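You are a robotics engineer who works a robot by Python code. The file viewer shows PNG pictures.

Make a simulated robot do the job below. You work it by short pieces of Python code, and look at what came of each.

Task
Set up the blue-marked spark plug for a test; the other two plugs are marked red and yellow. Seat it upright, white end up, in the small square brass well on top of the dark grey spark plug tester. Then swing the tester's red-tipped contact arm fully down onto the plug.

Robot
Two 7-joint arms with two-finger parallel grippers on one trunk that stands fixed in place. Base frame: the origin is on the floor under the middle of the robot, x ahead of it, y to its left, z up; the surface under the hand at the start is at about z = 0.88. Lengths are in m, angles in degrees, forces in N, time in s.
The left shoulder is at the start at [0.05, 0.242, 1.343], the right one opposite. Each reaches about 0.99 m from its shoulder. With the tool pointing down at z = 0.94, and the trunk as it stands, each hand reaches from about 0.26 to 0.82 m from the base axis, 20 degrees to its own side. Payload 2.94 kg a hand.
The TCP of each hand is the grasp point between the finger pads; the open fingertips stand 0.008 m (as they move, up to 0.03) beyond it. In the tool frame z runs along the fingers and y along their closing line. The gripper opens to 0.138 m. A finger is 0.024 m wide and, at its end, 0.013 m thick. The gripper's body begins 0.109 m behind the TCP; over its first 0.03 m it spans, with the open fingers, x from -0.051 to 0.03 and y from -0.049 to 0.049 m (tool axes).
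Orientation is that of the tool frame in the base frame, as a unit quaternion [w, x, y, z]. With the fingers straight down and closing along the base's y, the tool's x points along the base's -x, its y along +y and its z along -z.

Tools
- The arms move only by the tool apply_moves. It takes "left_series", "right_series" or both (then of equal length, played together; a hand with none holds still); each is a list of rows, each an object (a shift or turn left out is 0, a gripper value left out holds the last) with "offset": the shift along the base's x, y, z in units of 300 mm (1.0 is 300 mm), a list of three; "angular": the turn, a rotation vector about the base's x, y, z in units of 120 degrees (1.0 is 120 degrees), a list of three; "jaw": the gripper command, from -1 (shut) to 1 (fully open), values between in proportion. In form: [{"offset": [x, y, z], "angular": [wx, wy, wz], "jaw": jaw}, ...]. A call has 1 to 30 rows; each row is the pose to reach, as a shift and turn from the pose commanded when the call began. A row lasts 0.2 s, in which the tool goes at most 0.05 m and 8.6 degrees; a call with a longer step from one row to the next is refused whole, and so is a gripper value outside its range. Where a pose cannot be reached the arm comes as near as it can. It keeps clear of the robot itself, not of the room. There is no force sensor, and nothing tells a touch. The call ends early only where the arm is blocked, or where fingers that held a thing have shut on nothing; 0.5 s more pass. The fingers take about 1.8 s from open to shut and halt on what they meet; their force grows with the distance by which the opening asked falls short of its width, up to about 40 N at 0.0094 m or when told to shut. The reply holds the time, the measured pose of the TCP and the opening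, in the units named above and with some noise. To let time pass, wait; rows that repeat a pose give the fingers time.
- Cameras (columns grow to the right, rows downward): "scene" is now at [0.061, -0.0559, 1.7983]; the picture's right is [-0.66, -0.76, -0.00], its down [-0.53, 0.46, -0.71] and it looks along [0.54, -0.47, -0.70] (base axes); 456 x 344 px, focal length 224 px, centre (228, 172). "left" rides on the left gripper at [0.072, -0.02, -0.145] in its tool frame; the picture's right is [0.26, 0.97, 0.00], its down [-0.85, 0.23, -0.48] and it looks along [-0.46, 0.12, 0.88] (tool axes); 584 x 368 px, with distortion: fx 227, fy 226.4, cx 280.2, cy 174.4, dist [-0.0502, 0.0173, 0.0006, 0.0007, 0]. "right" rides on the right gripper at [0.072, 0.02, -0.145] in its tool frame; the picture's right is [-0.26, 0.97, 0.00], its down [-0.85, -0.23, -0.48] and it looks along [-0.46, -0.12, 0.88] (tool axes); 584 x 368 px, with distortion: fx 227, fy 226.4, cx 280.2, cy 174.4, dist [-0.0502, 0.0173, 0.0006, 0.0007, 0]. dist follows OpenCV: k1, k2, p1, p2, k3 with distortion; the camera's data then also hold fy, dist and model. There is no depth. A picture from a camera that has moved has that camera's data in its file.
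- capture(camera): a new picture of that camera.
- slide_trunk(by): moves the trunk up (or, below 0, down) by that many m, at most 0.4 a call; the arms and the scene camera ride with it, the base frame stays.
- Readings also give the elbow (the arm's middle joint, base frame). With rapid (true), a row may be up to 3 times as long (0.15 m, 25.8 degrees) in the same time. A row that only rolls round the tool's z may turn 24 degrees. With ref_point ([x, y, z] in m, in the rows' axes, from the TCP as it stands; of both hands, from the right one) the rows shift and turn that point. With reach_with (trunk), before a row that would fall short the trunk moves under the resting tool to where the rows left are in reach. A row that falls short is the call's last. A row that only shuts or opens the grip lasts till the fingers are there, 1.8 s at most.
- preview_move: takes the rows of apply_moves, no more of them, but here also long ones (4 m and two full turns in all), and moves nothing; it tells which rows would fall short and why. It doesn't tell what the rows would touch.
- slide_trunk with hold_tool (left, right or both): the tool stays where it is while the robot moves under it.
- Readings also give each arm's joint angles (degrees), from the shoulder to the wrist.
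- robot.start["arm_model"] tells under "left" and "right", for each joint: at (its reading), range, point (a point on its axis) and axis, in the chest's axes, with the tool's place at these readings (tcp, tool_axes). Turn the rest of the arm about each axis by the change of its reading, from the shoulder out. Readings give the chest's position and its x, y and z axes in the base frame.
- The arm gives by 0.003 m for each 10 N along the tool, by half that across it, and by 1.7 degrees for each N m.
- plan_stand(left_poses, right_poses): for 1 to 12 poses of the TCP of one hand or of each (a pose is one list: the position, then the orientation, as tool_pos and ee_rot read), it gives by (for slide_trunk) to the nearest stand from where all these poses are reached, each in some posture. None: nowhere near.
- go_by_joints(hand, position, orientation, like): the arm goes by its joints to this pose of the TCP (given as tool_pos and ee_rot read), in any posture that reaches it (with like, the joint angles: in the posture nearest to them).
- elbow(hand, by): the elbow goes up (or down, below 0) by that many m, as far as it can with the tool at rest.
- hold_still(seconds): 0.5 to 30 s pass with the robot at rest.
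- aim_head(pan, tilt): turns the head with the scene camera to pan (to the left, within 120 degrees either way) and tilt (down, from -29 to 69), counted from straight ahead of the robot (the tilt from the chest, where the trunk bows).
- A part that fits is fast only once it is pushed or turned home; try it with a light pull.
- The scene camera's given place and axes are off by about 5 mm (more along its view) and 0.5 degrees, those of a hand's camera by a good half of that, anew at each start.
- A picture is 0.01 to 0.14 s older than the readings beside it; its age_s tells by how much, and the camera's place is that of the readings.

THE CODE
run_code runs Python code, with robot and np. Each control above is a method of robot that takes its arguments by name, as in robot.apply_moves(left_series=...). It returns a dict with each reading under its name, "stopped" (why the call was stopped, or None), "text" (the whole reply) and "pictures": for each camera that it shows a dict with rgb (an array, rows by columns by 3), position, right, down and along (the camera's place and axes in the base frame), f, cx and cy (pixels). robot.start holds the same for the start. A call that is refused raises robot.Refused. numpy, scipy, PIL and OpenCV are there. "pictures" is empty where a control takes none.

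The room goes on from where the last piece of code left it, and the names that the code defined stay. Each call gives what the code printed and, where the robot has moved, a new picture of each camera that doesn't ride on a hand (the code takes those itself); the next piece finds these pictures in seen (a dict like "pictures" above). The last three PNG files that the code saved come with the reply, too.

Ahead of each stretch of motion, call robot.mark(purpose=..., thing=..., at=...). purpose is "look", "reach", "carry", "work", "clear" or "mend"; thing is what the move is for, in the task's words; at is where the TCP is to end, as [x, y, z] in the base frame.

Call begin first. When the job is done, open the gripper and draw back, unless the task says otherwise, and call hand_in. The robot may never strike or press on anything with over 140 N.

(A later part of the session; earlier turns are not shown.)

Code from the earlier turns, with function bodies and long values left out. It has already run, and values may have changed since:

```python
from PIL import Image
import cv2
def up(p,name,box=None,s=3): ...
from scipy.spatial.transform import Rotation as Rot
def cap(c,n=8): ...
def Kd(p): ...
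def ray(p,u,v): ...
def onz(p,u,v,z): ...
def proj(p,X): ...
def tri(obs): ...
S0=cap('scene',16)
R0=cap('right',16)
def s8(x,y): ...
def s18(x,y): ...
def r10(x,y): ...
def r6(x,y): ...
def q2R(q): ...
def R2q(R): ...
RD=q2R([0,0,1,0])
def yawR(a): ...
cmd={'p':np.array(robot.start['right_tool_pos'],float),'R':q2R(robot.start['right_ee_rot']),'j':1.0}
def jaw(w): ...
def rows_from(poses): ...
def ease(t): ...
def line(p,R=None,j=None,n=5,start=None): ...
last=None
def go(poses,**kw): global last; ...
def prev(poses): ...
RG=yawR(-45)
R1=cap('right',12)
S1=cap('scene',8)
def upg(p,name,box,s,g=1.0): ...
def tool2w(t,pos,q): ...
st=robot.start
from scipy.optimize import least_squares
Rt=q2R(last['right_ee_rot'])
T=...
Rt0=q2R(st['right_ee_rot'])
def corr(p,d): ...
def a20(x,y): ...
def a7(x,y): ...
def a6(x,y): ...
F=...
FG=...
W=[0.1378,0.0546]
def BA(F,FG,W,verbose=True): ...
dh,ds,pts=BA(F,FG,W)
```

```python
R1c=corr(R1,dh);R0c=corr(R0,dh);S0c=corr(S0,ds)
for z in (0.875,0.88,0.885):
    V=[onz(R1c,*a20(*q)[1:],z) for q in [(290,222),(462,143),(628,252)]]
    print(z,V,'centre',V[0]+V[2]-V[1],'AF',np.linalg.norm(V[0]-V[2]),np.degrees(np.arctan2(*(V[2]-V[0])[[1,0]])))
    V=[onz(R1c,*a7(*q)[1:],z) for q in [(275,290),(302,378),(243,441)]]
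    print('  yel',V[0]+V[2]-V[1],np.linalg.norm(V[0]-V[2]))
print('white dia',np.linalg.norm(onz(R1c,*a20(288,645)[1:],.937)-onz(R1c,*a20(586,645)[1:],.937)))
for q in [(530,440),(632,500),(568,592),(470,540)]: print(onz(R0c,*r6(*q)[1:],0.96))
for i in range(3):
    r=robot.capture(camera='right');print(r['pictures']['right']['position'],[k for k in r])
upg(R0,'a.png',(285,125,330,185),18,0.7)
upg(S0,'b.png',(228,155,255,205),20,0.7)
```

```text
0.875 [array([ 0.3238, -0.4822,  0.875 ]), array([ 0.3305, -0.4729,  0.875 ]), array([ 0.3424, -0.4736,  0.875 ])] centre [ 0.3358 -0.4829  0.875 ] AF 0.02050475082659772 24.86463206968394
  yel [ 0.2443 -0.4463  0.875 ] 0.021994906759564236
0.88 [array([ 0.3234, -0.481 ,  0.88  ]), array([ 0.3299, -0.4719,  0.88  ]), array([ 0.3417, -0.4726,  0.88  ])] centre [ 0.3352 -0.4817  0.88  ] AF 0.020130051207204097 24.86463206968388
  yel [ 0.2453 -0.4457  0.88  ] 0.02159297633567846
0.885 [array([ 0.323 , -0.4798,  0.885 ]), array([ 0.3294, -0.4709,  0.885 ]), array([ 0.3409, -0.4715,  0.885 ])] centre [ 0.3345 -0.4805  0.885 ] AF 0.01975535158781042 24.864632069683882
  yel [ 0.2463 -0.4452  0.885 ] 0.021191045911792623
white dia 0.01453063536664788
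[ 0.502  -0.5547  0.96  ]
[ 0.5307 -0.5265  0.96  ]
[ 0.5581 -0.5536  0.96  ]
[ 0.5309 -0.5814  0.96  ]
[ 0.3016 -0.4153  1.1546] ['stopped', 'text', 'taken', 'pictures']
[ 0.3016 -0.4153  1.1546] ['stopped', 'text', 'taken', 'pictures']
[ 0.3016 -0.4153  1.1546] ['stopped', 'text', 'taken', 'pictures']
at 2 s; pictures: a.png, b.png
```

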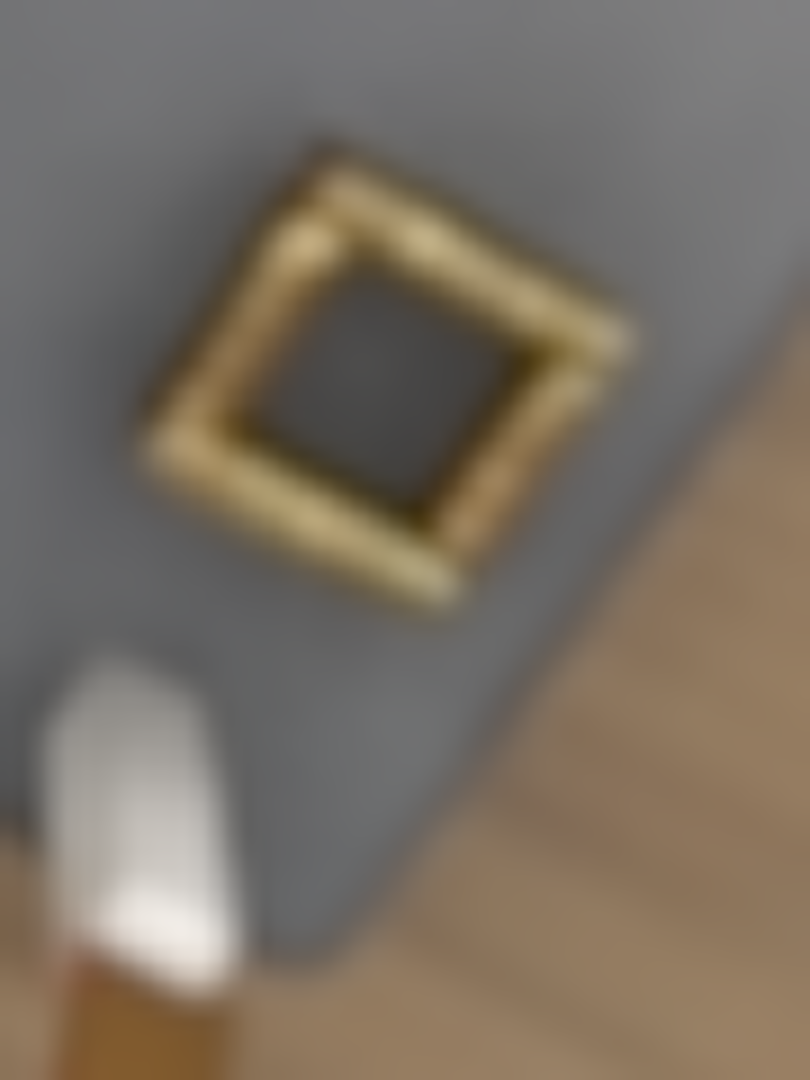

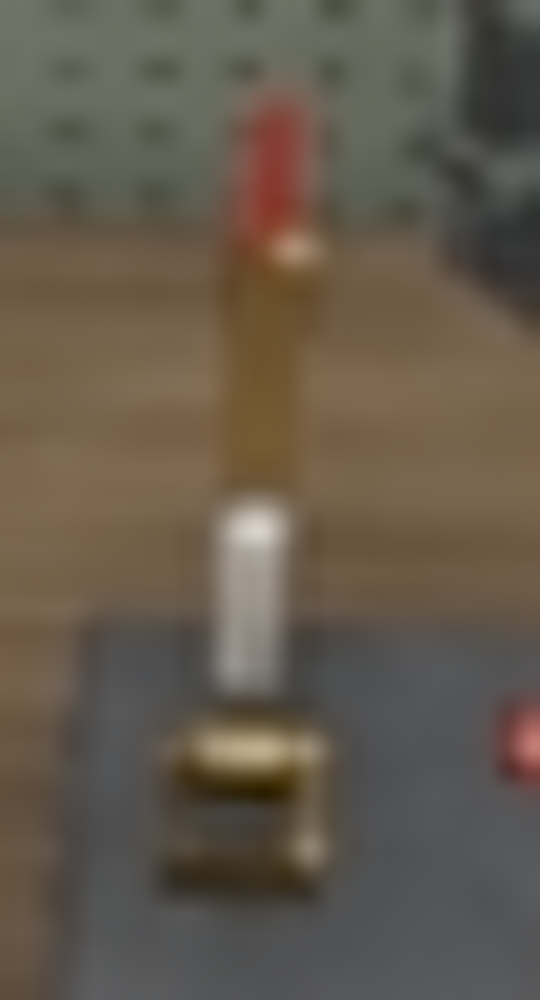

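```python
ph=np.radians(15.25);th=np.arcsin(0.4758)
T['position']=np.array([0.072,0.0197,-0.145]);T['right']=np.array([-np.sin(ph),np.cos(ph),0]);T['along']=np.array([-np.sin(th)*np.cos(ph),-np.sin(th)*np.sin(ph),np.cos(th)]);T['down']=np.cross(T['along'],T['right'])
def toolpose(p):
    M=np.array([p['right'],p['down'],p['along']]).T;Mt=np.array([T['right'],T['down'],T['along']]).T
    R=Rot.from_matrix(M@Mt.T);return p['position']-R.apply(T['position']),R
for p,Rr in ((R0,RD),(R1,RG)):
    a,b=toolpose(p);print(a,(b*Rr.inv()).as_rotvec(degrees=True))
dh,ds,pts=BA(F,FG,W)
cmd['p']=toolpose(R1)[0]
g=pts['blue wtop'].copy();g[2]=0.941
print(g)
robot.mark(purpose='reach',thing='blue-marked spark plug',at=g.tolist())
go(line(g,RG,jaw(0.036),5))
R2=cap('right',12);R2['cam']='h';print(toolpose(R2)[0])
up(R2,'a.png',None,2);upg(R2,'b.png',(220,110,350,240),8,0.6)
```

```text
[ 0.4277 -0.5798  1.2444] [-0.0475  0.0084  0.0526]
[ 0.3387 -0.48    1.0096] [ 0.0367 -0.0503  0.033 ]
cost 15.914994763485417 hand [-0.0012 -0.0026  0.0059] [-0.123   0.1518 -0.158 ] scene [ 0.0017  0.0017 -0.0004] [-0.472   0.3536  0.006 ] fingers [0.0113 0.0113 0.0114 0.0323 0.0718 0.0003 0.0016 0.0025 0.0068 0.0281]
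blue wtop [ 0.3353 -0.4817  0.936 ] [0.0005 0.0008 0.003 ] [[0.1, 0.0], [0.0, 0.0], [0.0, 0.0]]
red wtop [ 0.3394 -0.3538  0.9376] [0.0007 0.001  0.004 ] [[0.1, -0.1], [0.3, 0.4], [-0.2, -0.1]]
yel wtop [ 0.2478 -0.4434  0.9382] [0.0011 0.0008 0.0048] [[-0.1, 0.0], [-0.0, 0.0]]
well [ 0.5293 -0.5527  0.9601] [0.0025 0.0012 0.006 ] [[0.2, 0.2], [0.0, 0.1]]
post top [ 0.5703 -0.5896  0.9996] [0.0035 0.0014 0.0064] [[-0.1, -0.1], [-0.0, -0.1]]
tip [ 0.5935 -0.6136  1.1048] [0.0048 0.0016 0.006 ] [[-0.0, -0.1], [-0.0, -0.0]]
brass end [ 0.5819 -0.604   1.0724] [0.0042 0.0014 0.0061] [[-0.0, -0.0], [-0.0, -0.0]]
button [ 0.4416 -0.5967  0.9473] [0.0008 0.0012 0.0026] [[-0.0, 0.3], [-0.0, -0.0], [0.0, 0.0]]
d1 [ 0.4627 -0.6598  0.9407] [0.0009 0.0014 0.0026] [[0.0, 0.0], [-0.0, -0.0]]
d2 [ 0.5055 -0.6167  0.9407] [0.0012 0.0014 0.0027] [[0.2, 0.2], [-0.2, 0.0]]
d3 [ 0.5198 -0.6312  0.9407] [0.0013 0.0015 0.0027] [[-0.2, -0.2], [0.2, -0.0]]
d4 [ 0.4765 -0.6744  0.9416] [0.0012 0.0017 0.0027] [[-0.3, -0.3], [0.3, 0.0]]
[ 0.3353 -0.4817  0.941 ]
stopped None t 4.0 pos [0.3344, -0.4801, 0.9412] err [-0.0009  0.0016  0.0002] rot err [0.0877 0.2118 0.0776] w 0.0365 [-14.2, 83.4, -5.6, 132.5, 71.9, -79.2, 84.4] [0.0178, -0.6216, 1.2709]
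[ 0.335  -0.4809  0.9415]
at 4 s; pictures: scene, a.png, b.png
```

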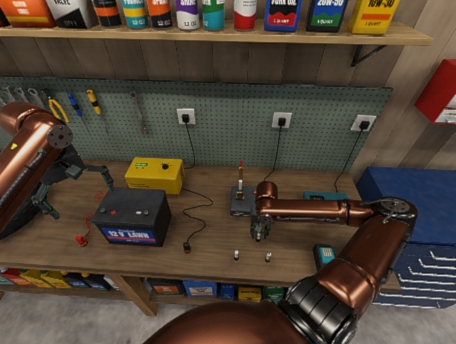

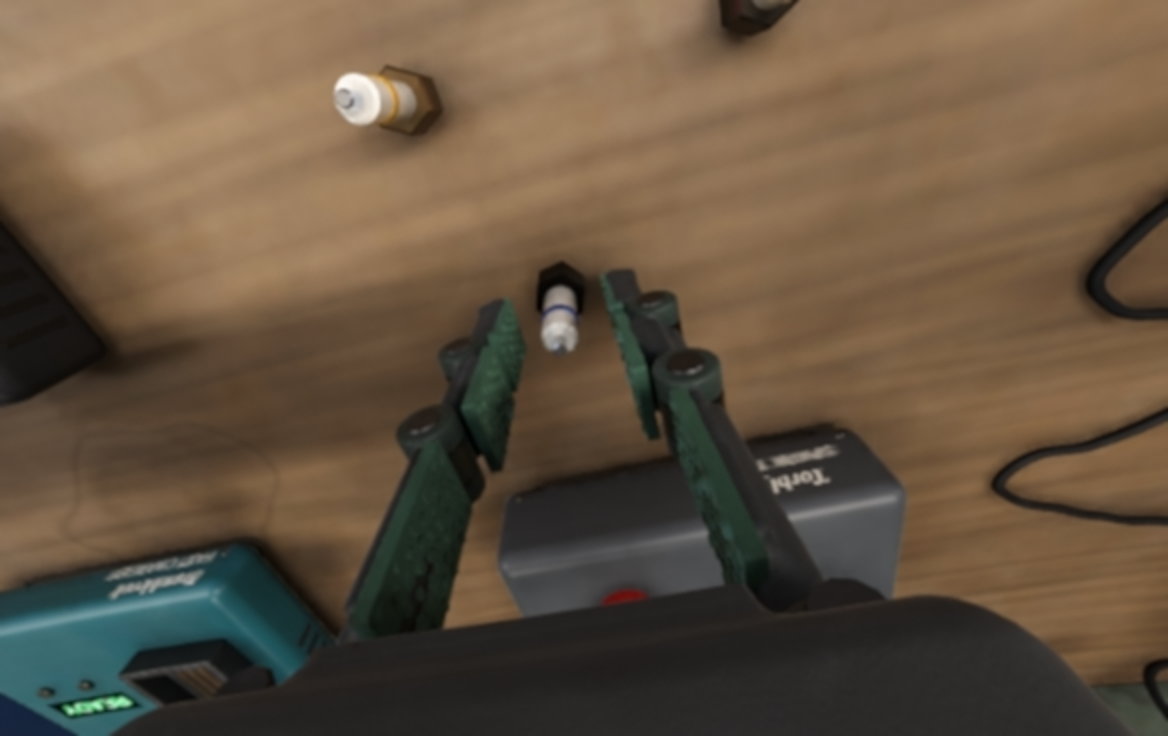

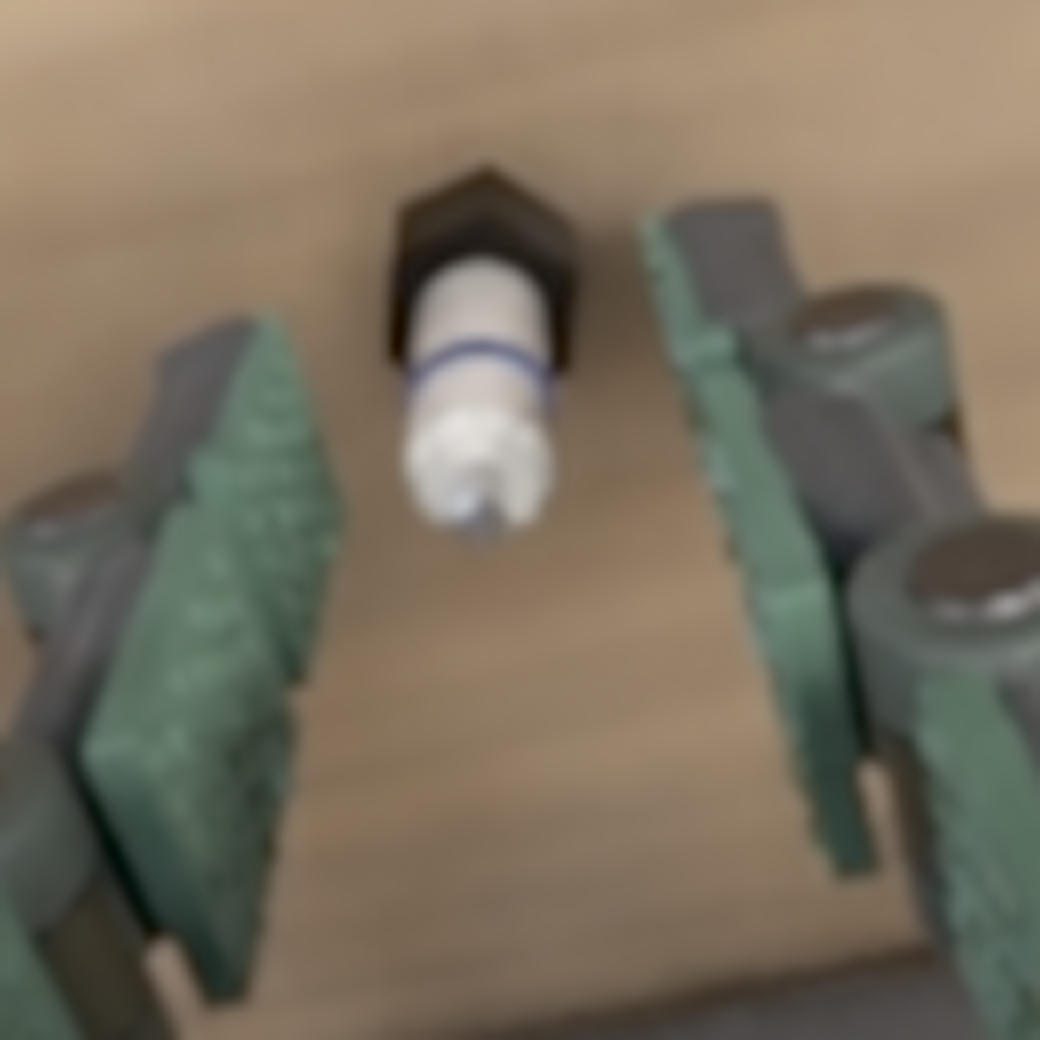

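```python
def b8(x,y): return (R2,220+x/8,110+y/8)
F['blue wtop'].append(b8(480,470))
F['bv0']=[a20(462,143),b8(490,163)];F['bv1']=[a20(290,222),b8(398,208)];F['bv2']=[a20(628,252),b8(580,228)]
FG+=[(2,0,1,-1,220+276/8,110+313/8),(2,0,-1,-1,220+347/8,110+508/8),(2,0,1,1,220+640/8,110+218/8),(2,2,1,-1,220+135/8,110+750/8),(2,2,-1,-1,220+246/8,110+1000/8),(2,2,1,1,220+765/8,110+605/8),(2,2,-1,1,220+836/8,110+882/8)]
W.append(0.0362)
upg(R2,'a.png',(160,25,230,75),16,0.7)
dh,ds,pts=BA(F,FG,W)
a,b=toolpose(R2);print(b.inv().apply(pts['blue wtop']-a))
```

```text
cost 19.469873039055514 hand [-0.0007 -0.0026  0.0058] [-0.1243 -0.02   -0.1366] scene [ 0.0014  0.0017 -0.0028] [-0.4702  0.3768  0.0648] fingers [0.0114 0.0113 0.0114 0.0324 0.072  0.0003 0.0016 0.0025 0.0069 0.0282
 0.0283]
blue wtop [ 0.335  -0.4821  0.9335] [0.0005 0.0007 0.0027] [[0.1, 0.1], [-0.2, 0.0], [-0.2, -0.6], [0.2, 0.3]]
red wtop [ 0.3397 -0.3534  0.9359] [0.0007 0.0009 0.0039] [[0.1, -0.2], [0.5, 0.5], [-0.2, -0.0]]
yel wtop [ 0.2473 -0.4435  0.9366] [0.0011 0.0008 0.0048] [[-0.1, 0.0], [-0.0, 0.0]]
well [ 0.5298 -0.5535  0.9585] [0.0025 0.0011 0.0059] [[0.2, 0.2], [0.0, 0.1]]
post top [ 0.5708 -0.5905  0.9983] [0.0035 0.0013 0.0063] [[-0.1, -0.1], [-0.0, -0.1]]
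tip [ 0.5938 -0.6143  1.1043] [0.0049 0.0015 0.006 ] [[-0.0, -0.1], [-0.0, -0.0]]
brass end [ 0.5822 -0.6048  1.0717] [0.0042 0.0014 0.0061] [[-0.0, -0.0], [-0.0, -0.0]]
button [ 0.4416 -0.5974  0.9468] [0.0008 0.0011 0.0025] [[0.0, 0.2], [0.0, 0.0], [-0.0, 0.0]]
d1 [ 0.4626 -0.6607  0.9402] [0.0009 0.0013 0.0025] [[0.1, 0.1], [-0.1, -0.0]]
d2 [ 0.5056 -0.6176  0.9401] [0.0012 0.0014 0.0026] [[0.3, 0.2], [-0.2, 0.0]]
d3 [ 0.5199 -0.6321  0.9401] [0.0012 0.0014 0.0026] [[-0.2, -0.2], [0.2, -0.0]]
d4 [ 0.4764 -0.6753  0.9411] [0.0012 0.0016 0.0026] [[-0.3, -0.2], [0.3, 0.0]]
bv0 [ 0.3309 -0.473   0.8722] [0.0012 0.002  0.0082] [[-0.1, 0.0], [0.1, -0.0]]
bv1 [ 0.3232 -0.4805  0.8809] [0.0009 0.0021 0.0074] [[-0.3, 0.0], [0.2, -0.0]]
bv2 [ 0.3407 -0.4704  0.888 ] [0.0013 0.0016 0.0066] [[0.1, -0.0], [-0.1, 0.0]]
[-0.0009 -0.0009  0.008 ]
at 4 s; pictures: a.png
```

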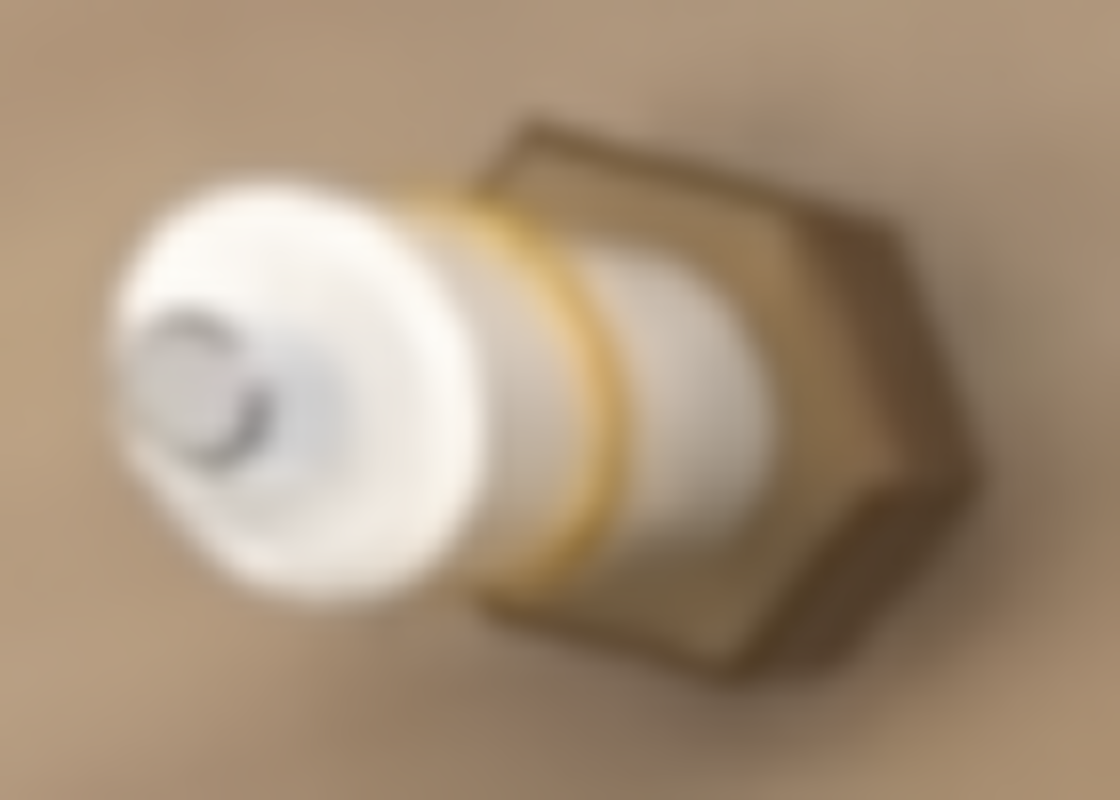

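```python
go([(cmd['p'],RG,-1.0)])
R3=cap('right',12);R3['cam']='h';print(toolpose(R3)[0])
upg(R3,'b.png',(220,110,350,240),8,0.6)
```

```text
stopped None t 5.2 pos [0.3341, -0.48, 0.9411] err [-0.0012  0.0017  0.0001] rot err [0.0877 0.2118 0.0776] w 0.013 [-14.3, 83.4, -5.5, 132.5, 71.9, -79.2, 84.4] [0.0178, -0.6216, 1.2709]
[ 0.3347 -0.4808  0.9413]
at 5 s; pictures: scene, b.png
```

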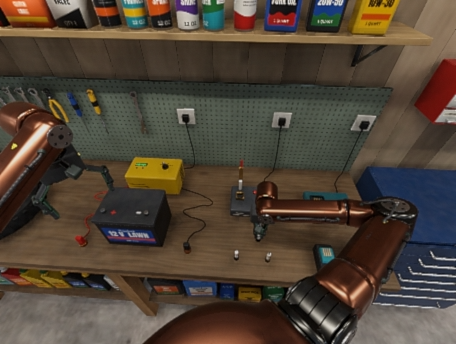

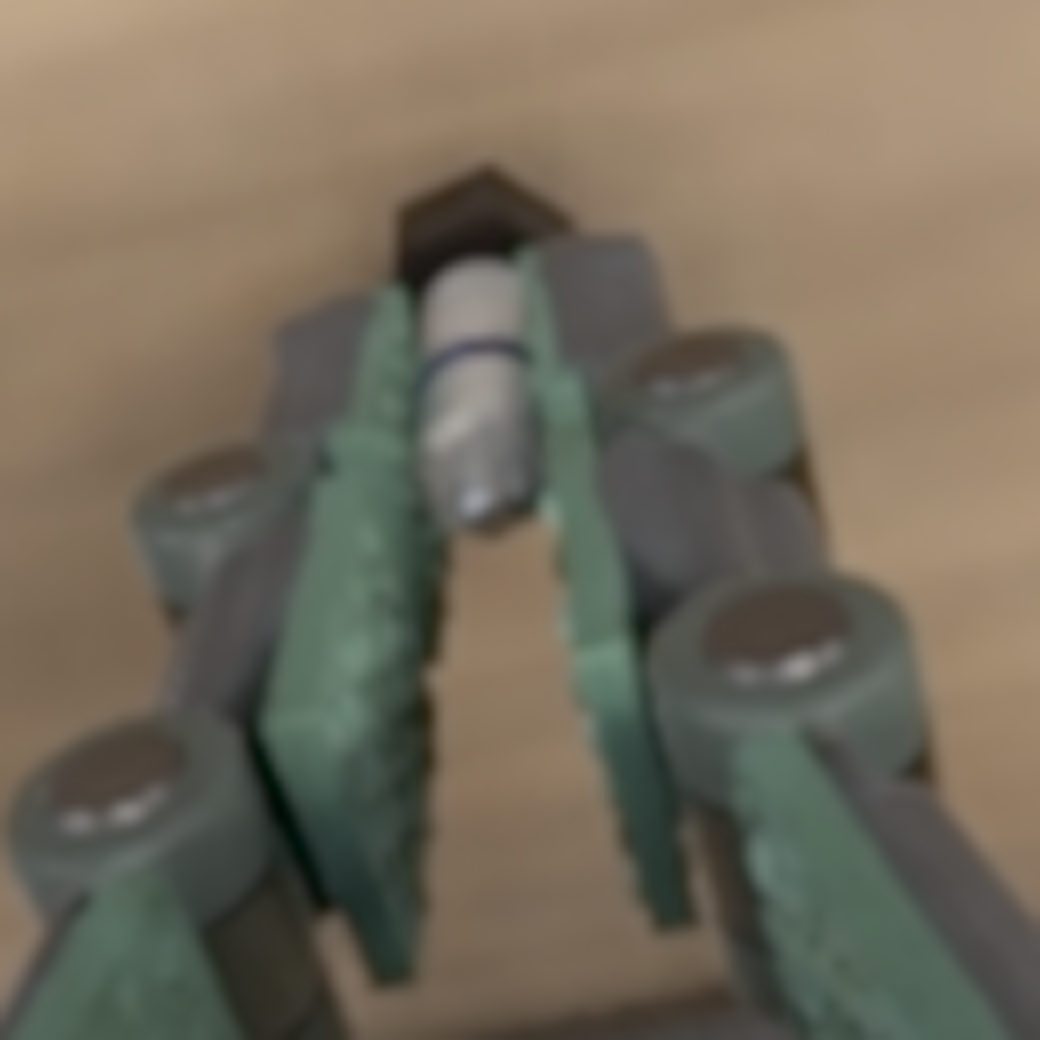

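```python
def bez(Ps,n,R=None,j=None):
    from math import comb
    Ps=[np.array(p,float) for p in Ps];m=len(Ps)-1;out=[]
    R0_=cmd['R'];R=R0_ if R is None else R;rv=(R*R0_.inv()).as_rotvec()
    for i in range(1,n+1):
        s=ease(i/n)
        out.append((sum(comb(m,k)*s**k*(1-s)**(m-k)*Ps[k] for k in range(m+1)),Rot.from_rotvec(rv*s)*R0_,None if j is None else cmd['j']+(j-cmd['j'])*i/n))
    return out
robot.mark(purpose='carry',thing='blue-marked spark plug',at=[0.5295,-0.553,1.001])
p0=cmd['p']
go(bez([p0,p0+[0,0,0.11],[0.42,-0.51,1.07],[0.5295,-0.553,1.052]],12))
R4=cap('right',12);R4['cam']='h';print(toolpose(R4)[0])
S4=cap('scene',12);S4['cam']='s'
up(R4,'a.png',None,2);upg(R4,'b.png',(220,90,350,220),8,0.6);upg(S4,'c.png',(215,140,285,220),12,0.7)
```

```text
stopped None t 8.2 pos [0.5283, -0.5527, 1.0528] err [-0.0012  0.0003  0.0008] rot err [-0.1059  0.0439  0.0776] w 0.013 [32.6, 75.4, -22.7, 97.3, 80.5, -98.8, 67.4] [0.1751, -0.5917, 1.2615]
[ 0.5278 -0.5527  1.0539]
at 8 s; pictures: scene, a.png, b.png, c.png
```

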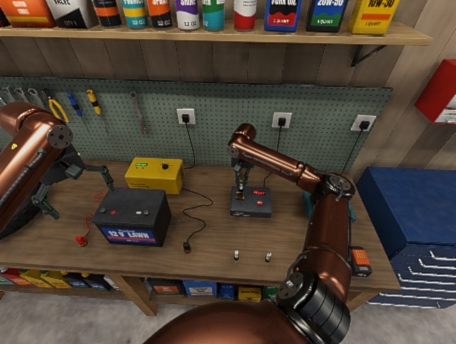

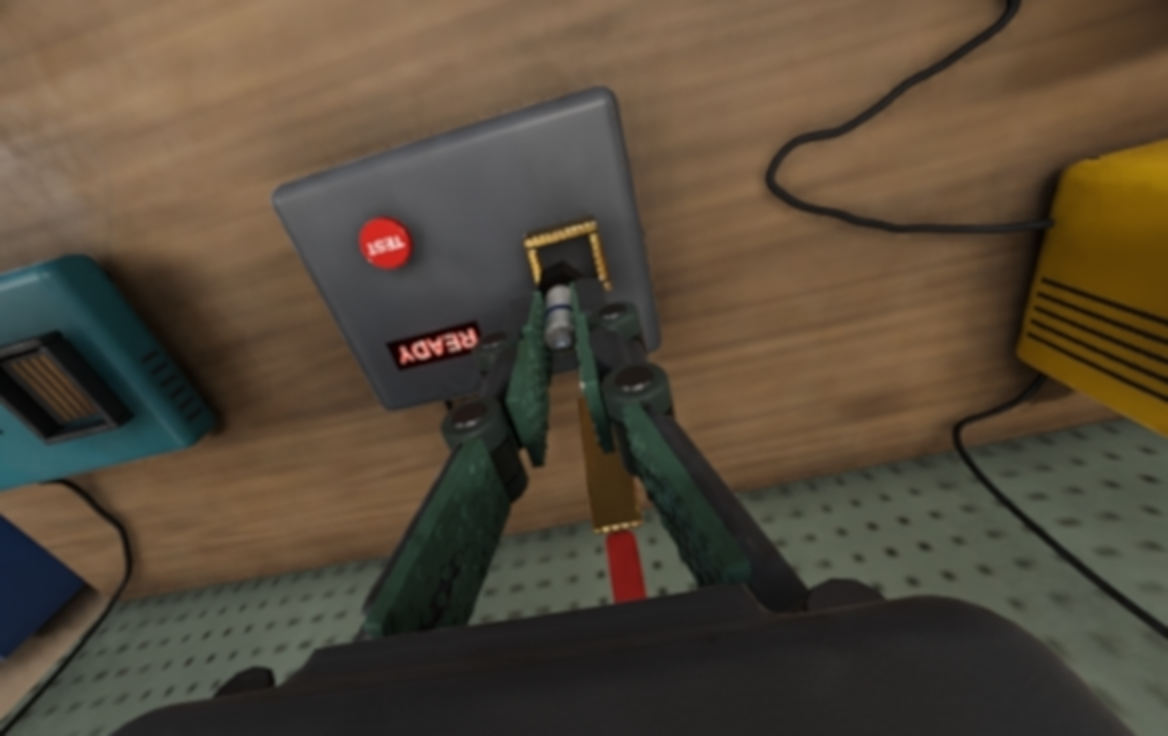

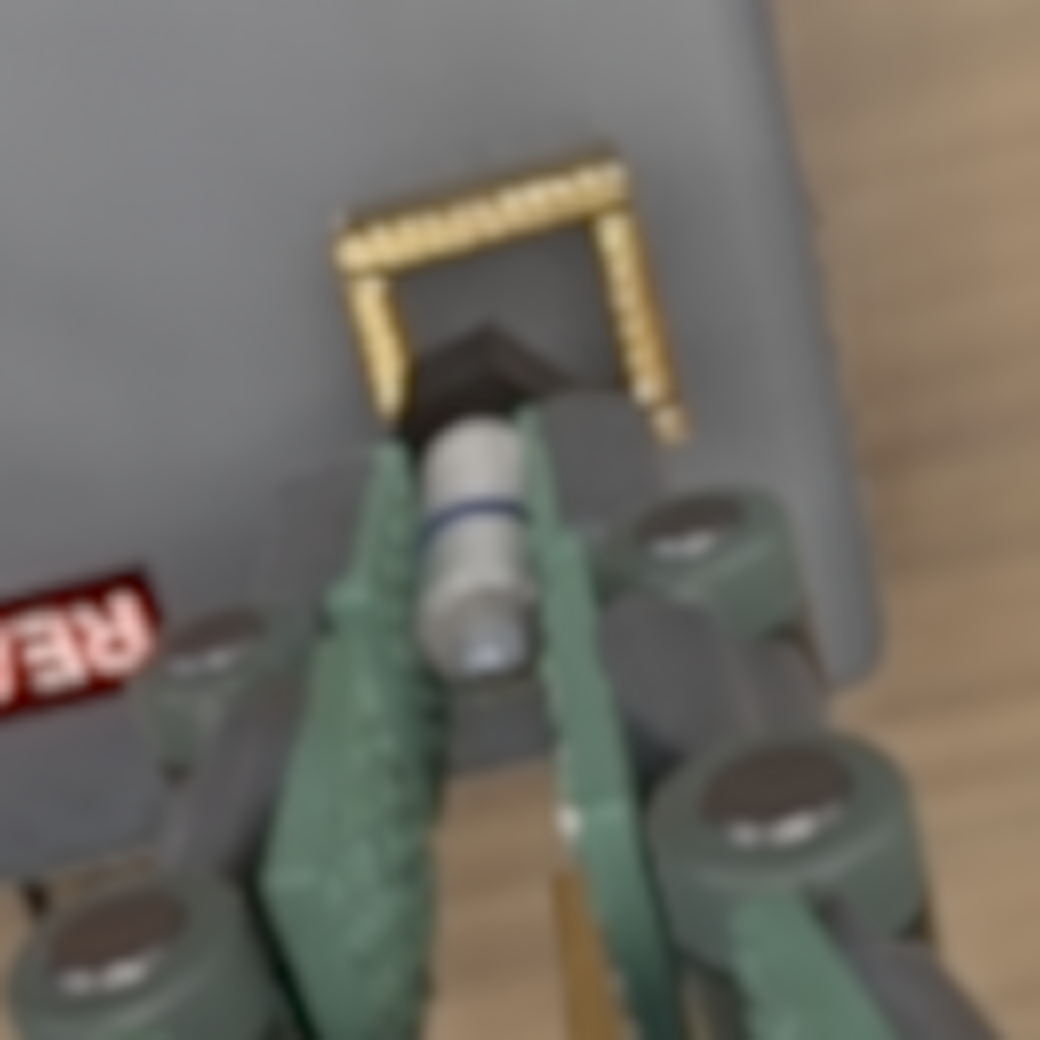

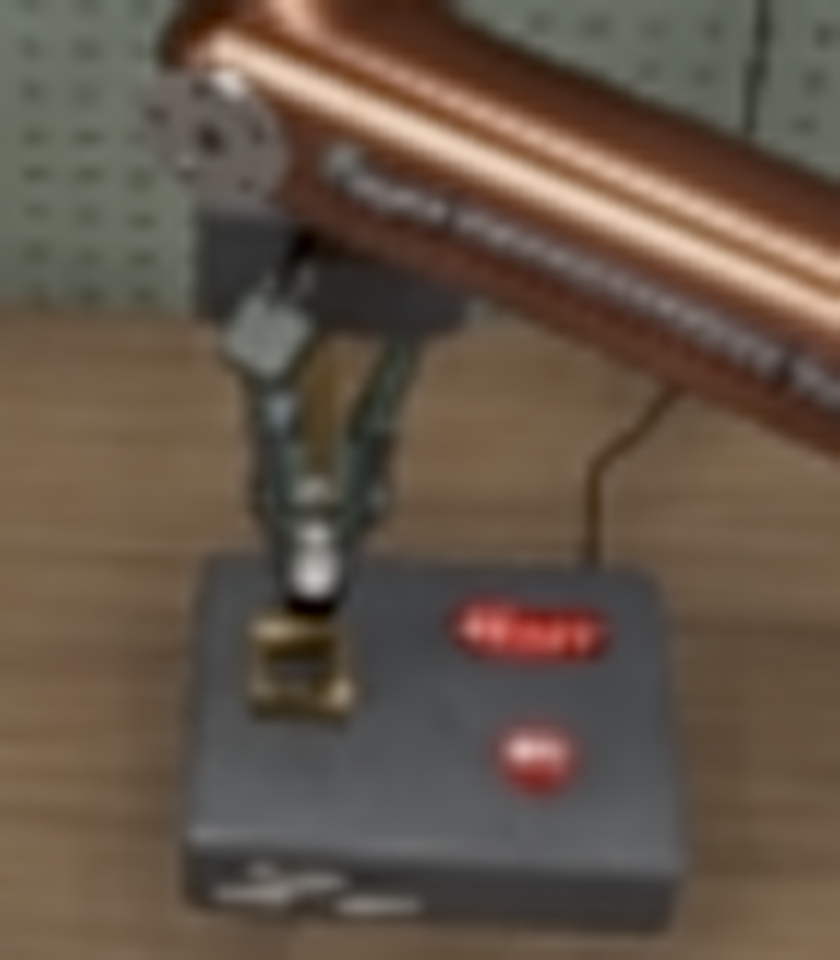

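```python
upg(R4,'a.png',(170,100,260,195),11,0.7)
upg(R4,'b.png',(270,175,350,310),8,0.6)
upg(R4,'c.png',(255,100,315,155),18,0.6)
R4c=corr(R4,dh)
def c8(x,y): return (R4,220+x/8,90+y/8)
U=np.array([1,-1,0])/2**.5;V=np.array([1,1,0])/2**.5
def sv(p): return np.array([p@U,p@V,p[2]])
a4,b4=toolpose(R4)
for z in (0.95,0.955,0.96):
    print(z,[sv(onz(R4c,*c8(*q)[1:],z)-a4)[:2] for q in [(332,238),(626,160),(692,440),(390,272),(592,220),(637,400)]])
a3,b3=toolpose(R3);R3c=corr(R3,dh)
Vv=[onz(R3c,220+x/8,110+y/8,0.88)-a3 for x,y in [(398,208),(490,163),(580,228)]]
print([sv(v) for v in Vv], sv((Vv[0]+Vv[2])/2+((Vv[0]+Vv[2])/2-Vv[1])))
```

```text
0.95 [array([-0.0145, -0.0179]), array([-0.0144,  0.0227]), array([0.0266, 0.0229]), array([-0.0079, -0.0117]), array([-0.0077,  0.0165]), array([0.0188, 0.0167])]
0.955 [array([-0.0156, -0.0172]), array([-0.0156,  0.0226]), array([0.0246, 0.0228]), array([-0.0092, -0.0111]), array([-0.0091,  0.0165]), array([0.0169, 0.0167])]
0.96 [array([-0.0168, -0.0164]), array([-0.0168,  0.0225]), array([0.0226, 0.0227]), array([-0.0106, -0.0104]), array([-0.0104,  0.0166]), array([0.015 , 0.0168])]
[array([-0.0085, -0.0084, -0.0613]), array([-0.0109,  0.0032, -0.0613]), array([-0.0007,  0.0112, -0.0613])] [ 0.0017 -0.0004 -0.0613]
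at 8 s; pictures: a.png, b.png, c.png
```

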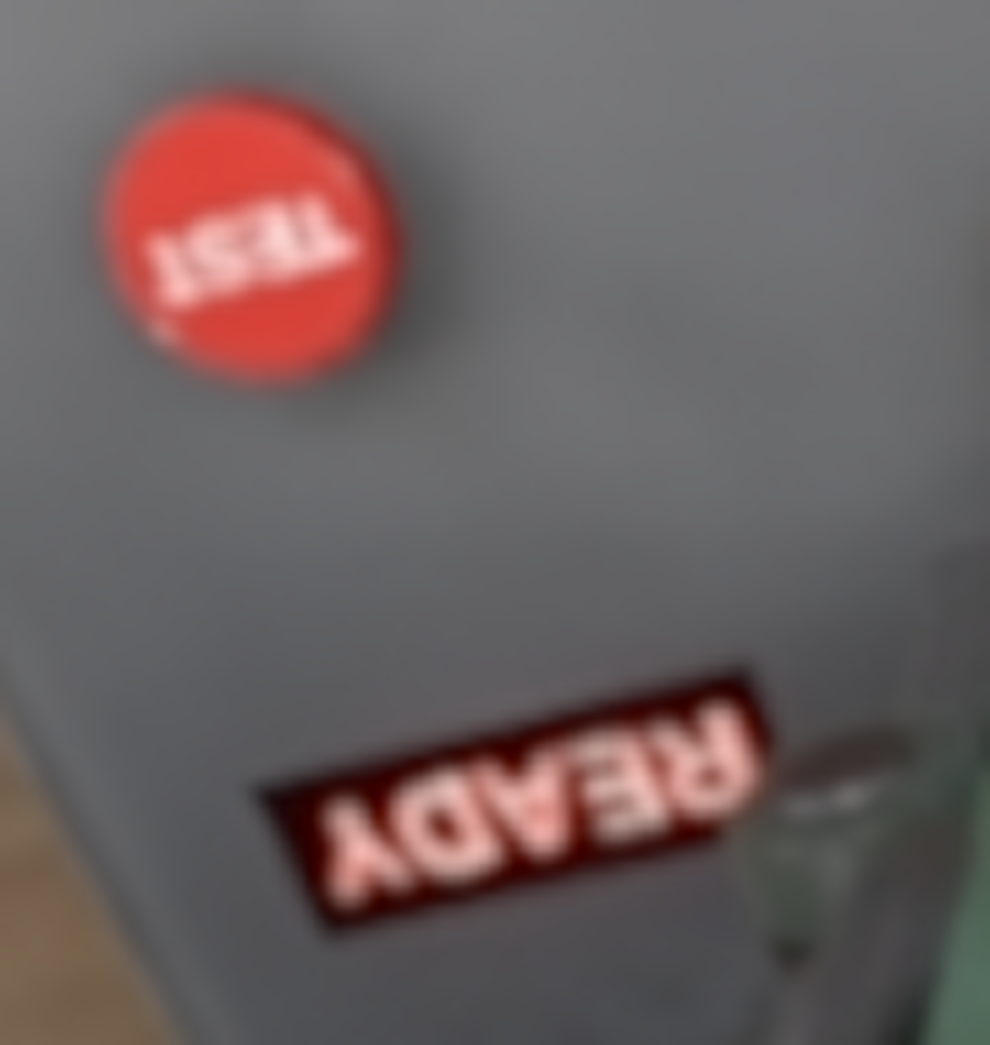

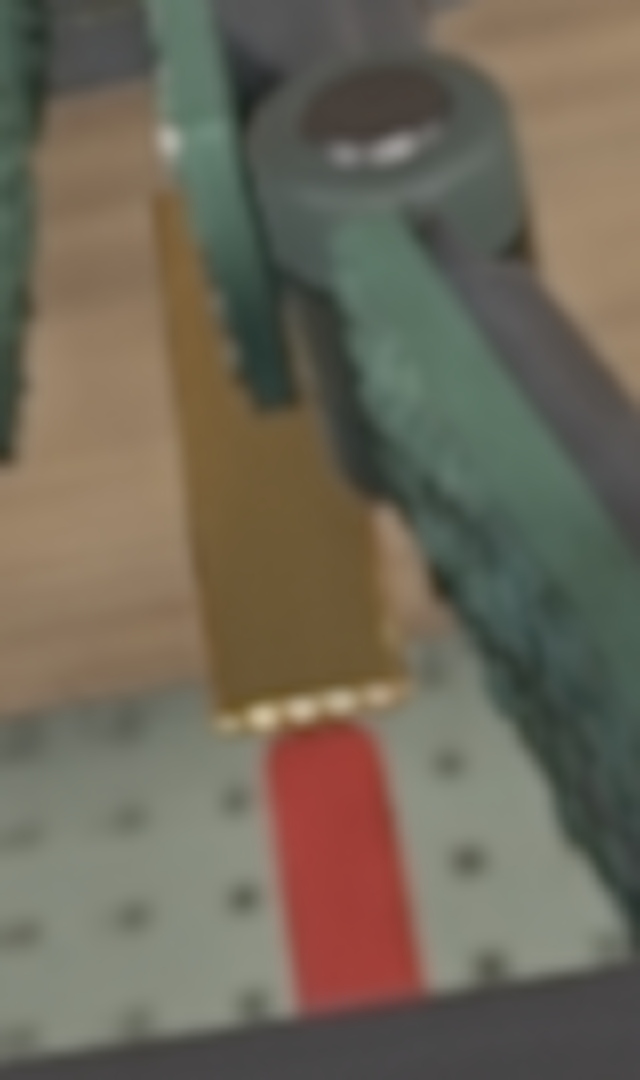

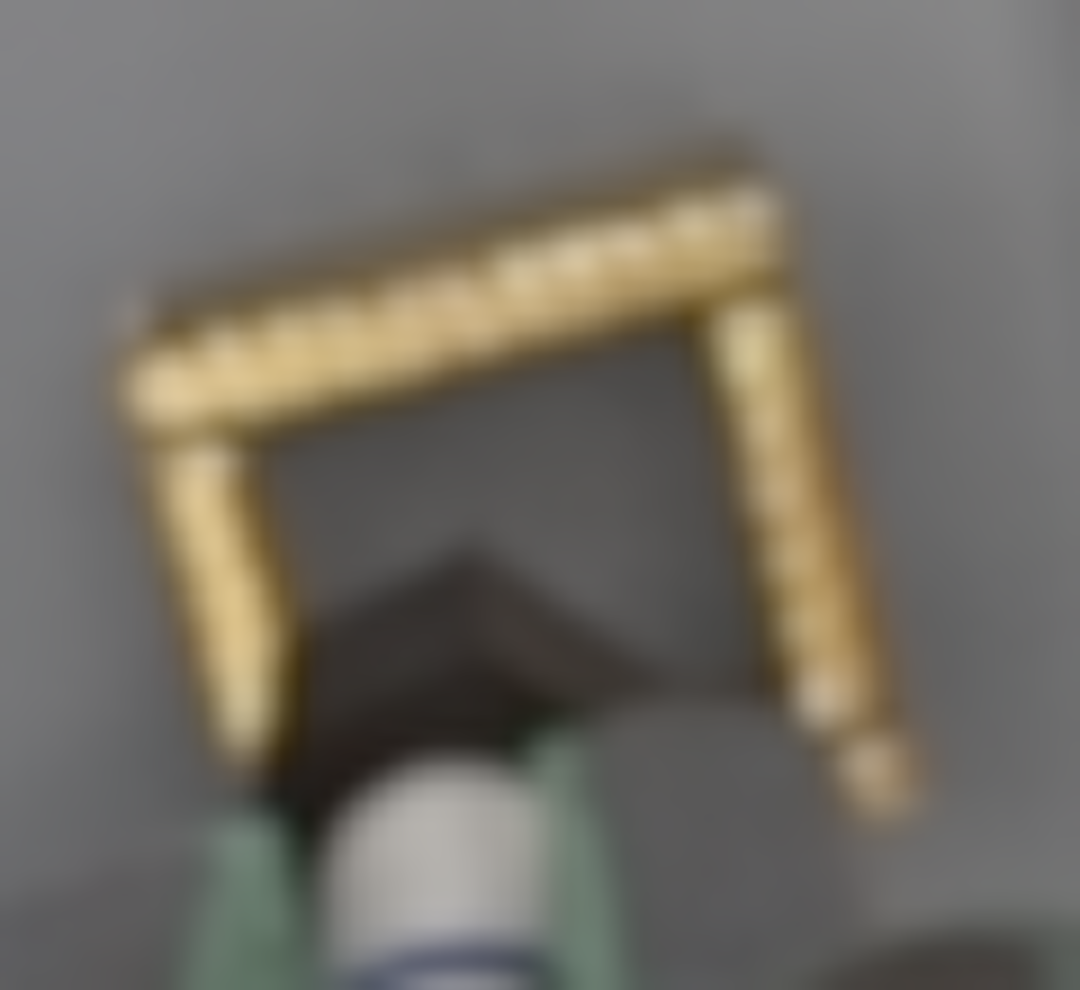

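```python
def d11(x,y): return (R4,170+x/11,100+y/11)
def d8(x,y): return (R4,270+x/8,175+y/8)
def d18(x,y): return (R4,255+x/18,100+y/18)
def r18(x,y): return (R0,285+x/18,125+y/18)
F['button'].append(d11(245,240));F['d1'].append(d11(247,785));F['d2'].append(d11(752,657));F['d4'].append(d11(325,945))
F['w1']=[r18(322,148),d18(115,362)];F['w2']=[r18(648,335),d18(778,175)];F['w3']=[r18(450,622),d18(928,812)]
F['brass end'].append(d8(310,708))
F['be1']=[r6(422,862),d8(215,722)];F['be2']=[r6(482,886),d8(408,690)]
F['bb1']=[r18(72,945),d8(150,195)]
dh,ds,pts=BA(F,FG,W)
for k in ['well','w1','w2','w3','post top','bb1','be1','be2','brass end','tip','button','d1']: print(k,sv(pts[k]))
print('tcp',sv(a4),sv(cmd['p']))
```

```text
cost 27.59856328074936 hand [-0.0011 -0.0022  0.0058] [-0.0118  0.1629 -0.1452] scene [0.0017 0.0016 0.0002] [-0.5171  0.3462 -0.0323] fingers [0.0114 0.0113 0.0113 0.0325 0.072  0.0003 0.0015 0.0024 0.0068 0.028
 0.0281]
blue wtop [ 0.3347 -0.4814  0.9351] [0.0004 0.0006 0.0025] [[0.1, 0.2], [-0.1, 0.1], [-0.4, -0.7], [0.3, 0.3]]
red wtop [ 0.3393 -0.3537  0.9384] [0.0007 0.001  0.0038] [[0.2, -0.3], [0.2, 0.7], [-0.2, -0.1]]
yel wtop [ 0.2477 -0.4433  0.9377] [0.0011 0.0007 0.0048] [[-0.1, 0.0], [-0.0, 0.0]]
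well [ 0.5291 -0.5524  0.9594] [0.0022 0.001  0.0055] [[0.2, 0.2], [0.0, 0.1]]
post top [ 0.5703 -0.5895  0.9987] [0.003  0.0011 0.0056] [[-0.1, -0.1], [-0.0, -0.1]]
tip [ 0.5939 -0.6136  1.1039] [0.0039 0.0013 0.0051] [[-0.1, -0.1], [-0.0, -0.0]]
brass end [ 0.5826 -0.604   1.0707] [0.0008 0.001  0.0024] [[-0.1, -0.0], [-0.0, -0.0], [-0.0, 0.0]]
button [ 0.4404 -0.5952  0.9487] [0.0005 0.0007 0.0023] [[0.0, 0.3], [0.4, -0.4], [-0.1, 0.0], [0.1, 0.3]]
d1 [ 0.4611 -0.6582  0.9421] [0.0007 0.001  0.0024] [[0.4, -0.5], [-0.3, 0.1], [0.3, 0.2]]
d2 [ 0.5044 -0.6152  0.9416] [0.0006 0.0009 0.0024] [[0.7, -0.1], [-0.1, -0.1], [-0.0, 0.3]]
d3 [ 0.5194 -0.6308  0.9408] [0.0011 0.0012 0.0026] [[-0.2, -0.1], [0.2, -0.0]]
d4 [ 0.4761 -0.6742  0.9415] [0.0006 0.001  0.0024] [[-0.3, -0.2], [0.1, 0.1], [0.1, -0.1]]
bv0 [ 0.3309 -0.4725  0.8735] [0.0012 0.0019 0.0082] [[-0.2, 0.0], [0.1, -0.0]]
bv1 [ 0.3232 -0.4799  0.8823] [0.0009 0.002  0.0073] [[-0.5, 0.0], [0.3, -0.0]]
bv2 [ 0.3407 -0.47    0.8888] [0.0013 0.0016 0.0066] [[-0.0, 0.0], [0.0, -0.0]]
w1 [ 0.505  -0.5548  0.951 ] [0.0005 0.0008 0.0036] [[-0.2, 0.4], [-0.0, -0.2]]
w2 [ 0.532  -0.5245  0.959 ] [0.0008 0.0006 0.0038] [[-0.1, 0.1], [-0.0, -0.1]]
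w3 [ 0.5603 -0.5525  0.9594] [0.0011 0.0009 0.0038] [[-0.0, 0.1], [-0.0, -0.0]]
be1 [ 0.5762 -0.6112  1.07  ] [0.0008 0.001  0.0024] [[-0.0, -0.2], [0.1, 0.1]]
be2 [ 0.589  -0.5967  1.0712] [0.001  0.001  0.0024] [[0.1, 0.3], [-0.1, -0.1]]
bb1 [ 0.5643 -0.5993  1.0021] [0.0009 0.0011 0.0029] [[0.0, -1.0], [0.1, 0.2]]
well [ 0.7648 -0.0165  0.9594]
w1 [ 0.7494 -0.0353  0.951 ]
w2 [0.747  0.0053 0.959 ]
w3 [0.7868 0.0055 0.9594]
post top [ 0.8201 -0.0135  0.9987]
bb1 [ 0.8228 -0.0248  1.0021]
be1 [ 0.8396 -0.0247  1.07  ]
be2 [ 0.8385 -0.0054  1.0712]
brass end [ 0.8391 -0.0151  1.0707]
tip [ 0.8538 -0.0139  1.1039]
button [ 0.7323 -0.1095  0.9487]
d1 [ 0.7915 -0.1393  0.9421]
tcp [ 0.764  -0.0176  1.0539] [ 0.7654 -0.0166  1.052 ]
at 8 s; pictures: none, as the robot has not moved
```

```python
t=cmd['p']+0.0026*U+0.0027*V;t[2]=1.022
go(line(t,RG,None,3))
R5=cap('right',12);R5['cam']='h';a5,b5=toolpose(R5);print(sv(a5),sv(cmd['p']),(b5*RG.inv()).as_rotvec(degrees=True),(b4*RG.inv()).as_rotvec(degrees=True),(b3*RG.inv()).as_rotvec(degrees=True))
upg(R5,'c.png',(250,110,310,165),18,0.55)
```

```text
stopped None t 10.1 pos [0.5319, -0.5516, 1.0225] err [-0.0013  0.0013  0.0005] rot err [-0.1059  0.0439  0.0776] w 0.013 [31.4, 73.5, -24.1, 96.1, 78.1, -96.5, 66.8] [0.1767, -0.5889, 1.2481]
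[ 0.7672 -0.0143  1.023 ] [ 0.768  -0.0139  1.022 ] [-0.1802 -0.0799  0.0325] [-0.1501 -0.0334  0.0957] [0.2063 0.0846 0.0262]
at 10 s; pictures: scene, c.png
```

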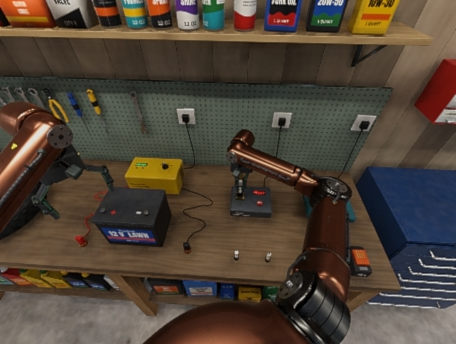

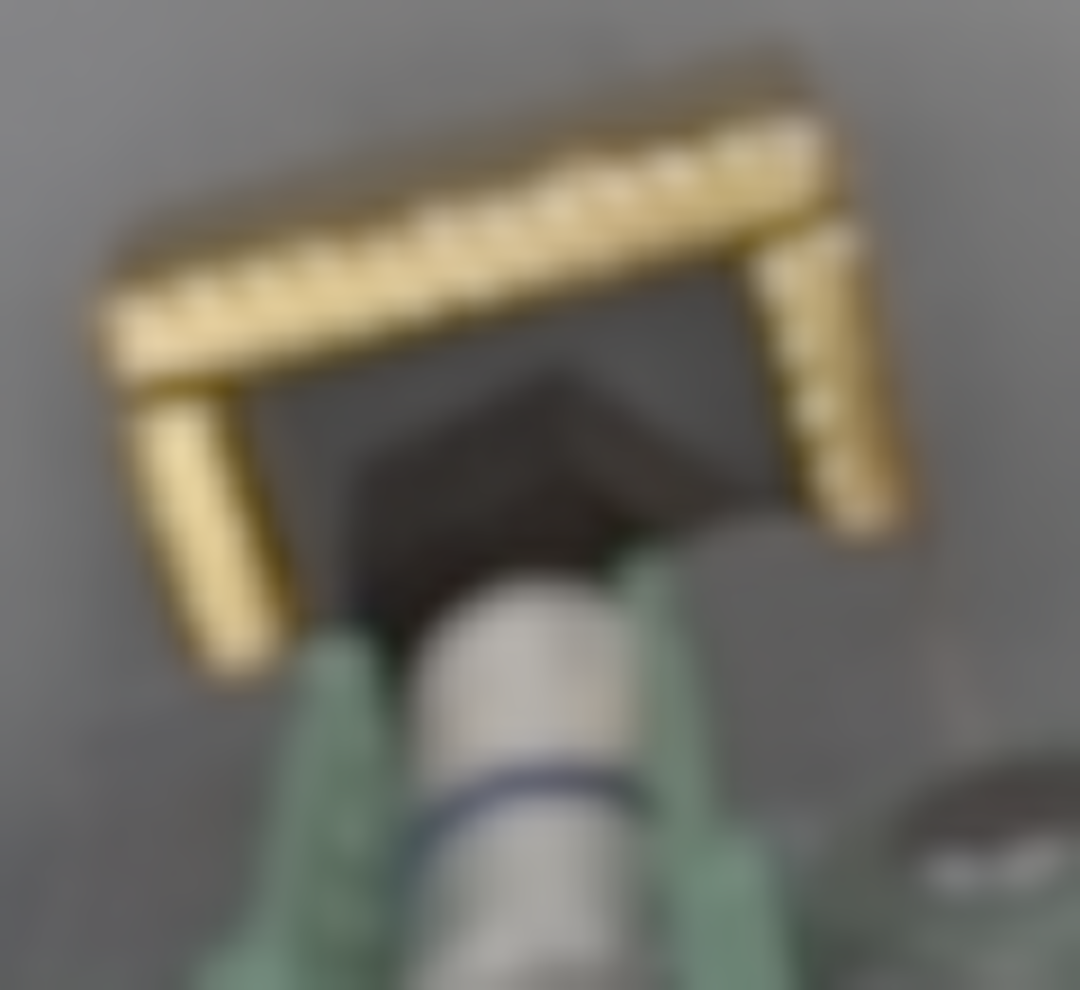

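```python
R5c=corr(R5,dh)
def e18(x,y,z): return sv(onz(R5c,250+x/18,110+y/18,z))
for z in (0.953,0.957):
    print([e18(*q,z) for q in [(88,300),(828,100),(222,385),(742,245)]])
hv=[e18(*q,a5[2]-0.0613) for q in [(355,468),(565,360),(770,508)]];print(hv,hv[0]+hv[2]-hv[1])
print('bottom corner',e18(790,35,0.941))
```

```text
[array([ 0.7494, -0.0347,  0.953 ]), array([0.7492, 0.005 , 0.953 ]), array([ 0.7557, -0.0293,  0.953 ]), array([ 0.7555, -0.001 ,  0.953 ])]
[array([ 0.7484, -0.034 ,  0.957 ]), array([0.7482, 0.005 , 0.957 ]), array([ 0.7545, -0.0287,  0.957 ]), array([ 0.7543, -0.0009,  0.957 ])]
[array([ 0.7591, -0.0226,  0.9617]), array([ 0.7564, -0.0108,  0.9617]), array([ 0.7667, -0.0027,  0.9617])] [ 0.7695 -0.0145  0.9617]
bottom corner [0.7484 0.0039 0.941 ]
at 10 s; pictures: none, as the robot has not moved
```

```python
t=cmd['p']+0.0002*U-0.0006*V;t[2]=0.997
go(line(t,RG,None,5))
R6=cap('right',12);R6['cam']='h';a6_,b6=toolpose(R6);print(sv(a6_),sv(cmd['p']),(b6*RG.inv()).as_rotvec(degrees=True))
upg(R6,'c.png',(250,110,310,190),13,0.55);up(R6,'a.png',None,2)
S6=cap('scene',12);S6['cam']='s';upg(S6,'b.png',(215,140,285,220),12,0.7)
```

```text
stopped None t 11.4 pos [0.5322, -0.5526, 1.0016] err [-0.0008  0.0009  0.0046] rot err [-0.0439 -0.1059  0.0776] w 0.013 [30.2, 72.2, -25.0, 95.3, 76.5, -94.5, 66.2] [0.172, -0.5872, 1.2378]
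[ 0.7659 -0.0144  1.0006] [ 0.7682 -0.0145  0.997 ] [-0.1358 -0.145   0.1174]
at 11 s; pictures: scene, c.png, a.png, b.png
```

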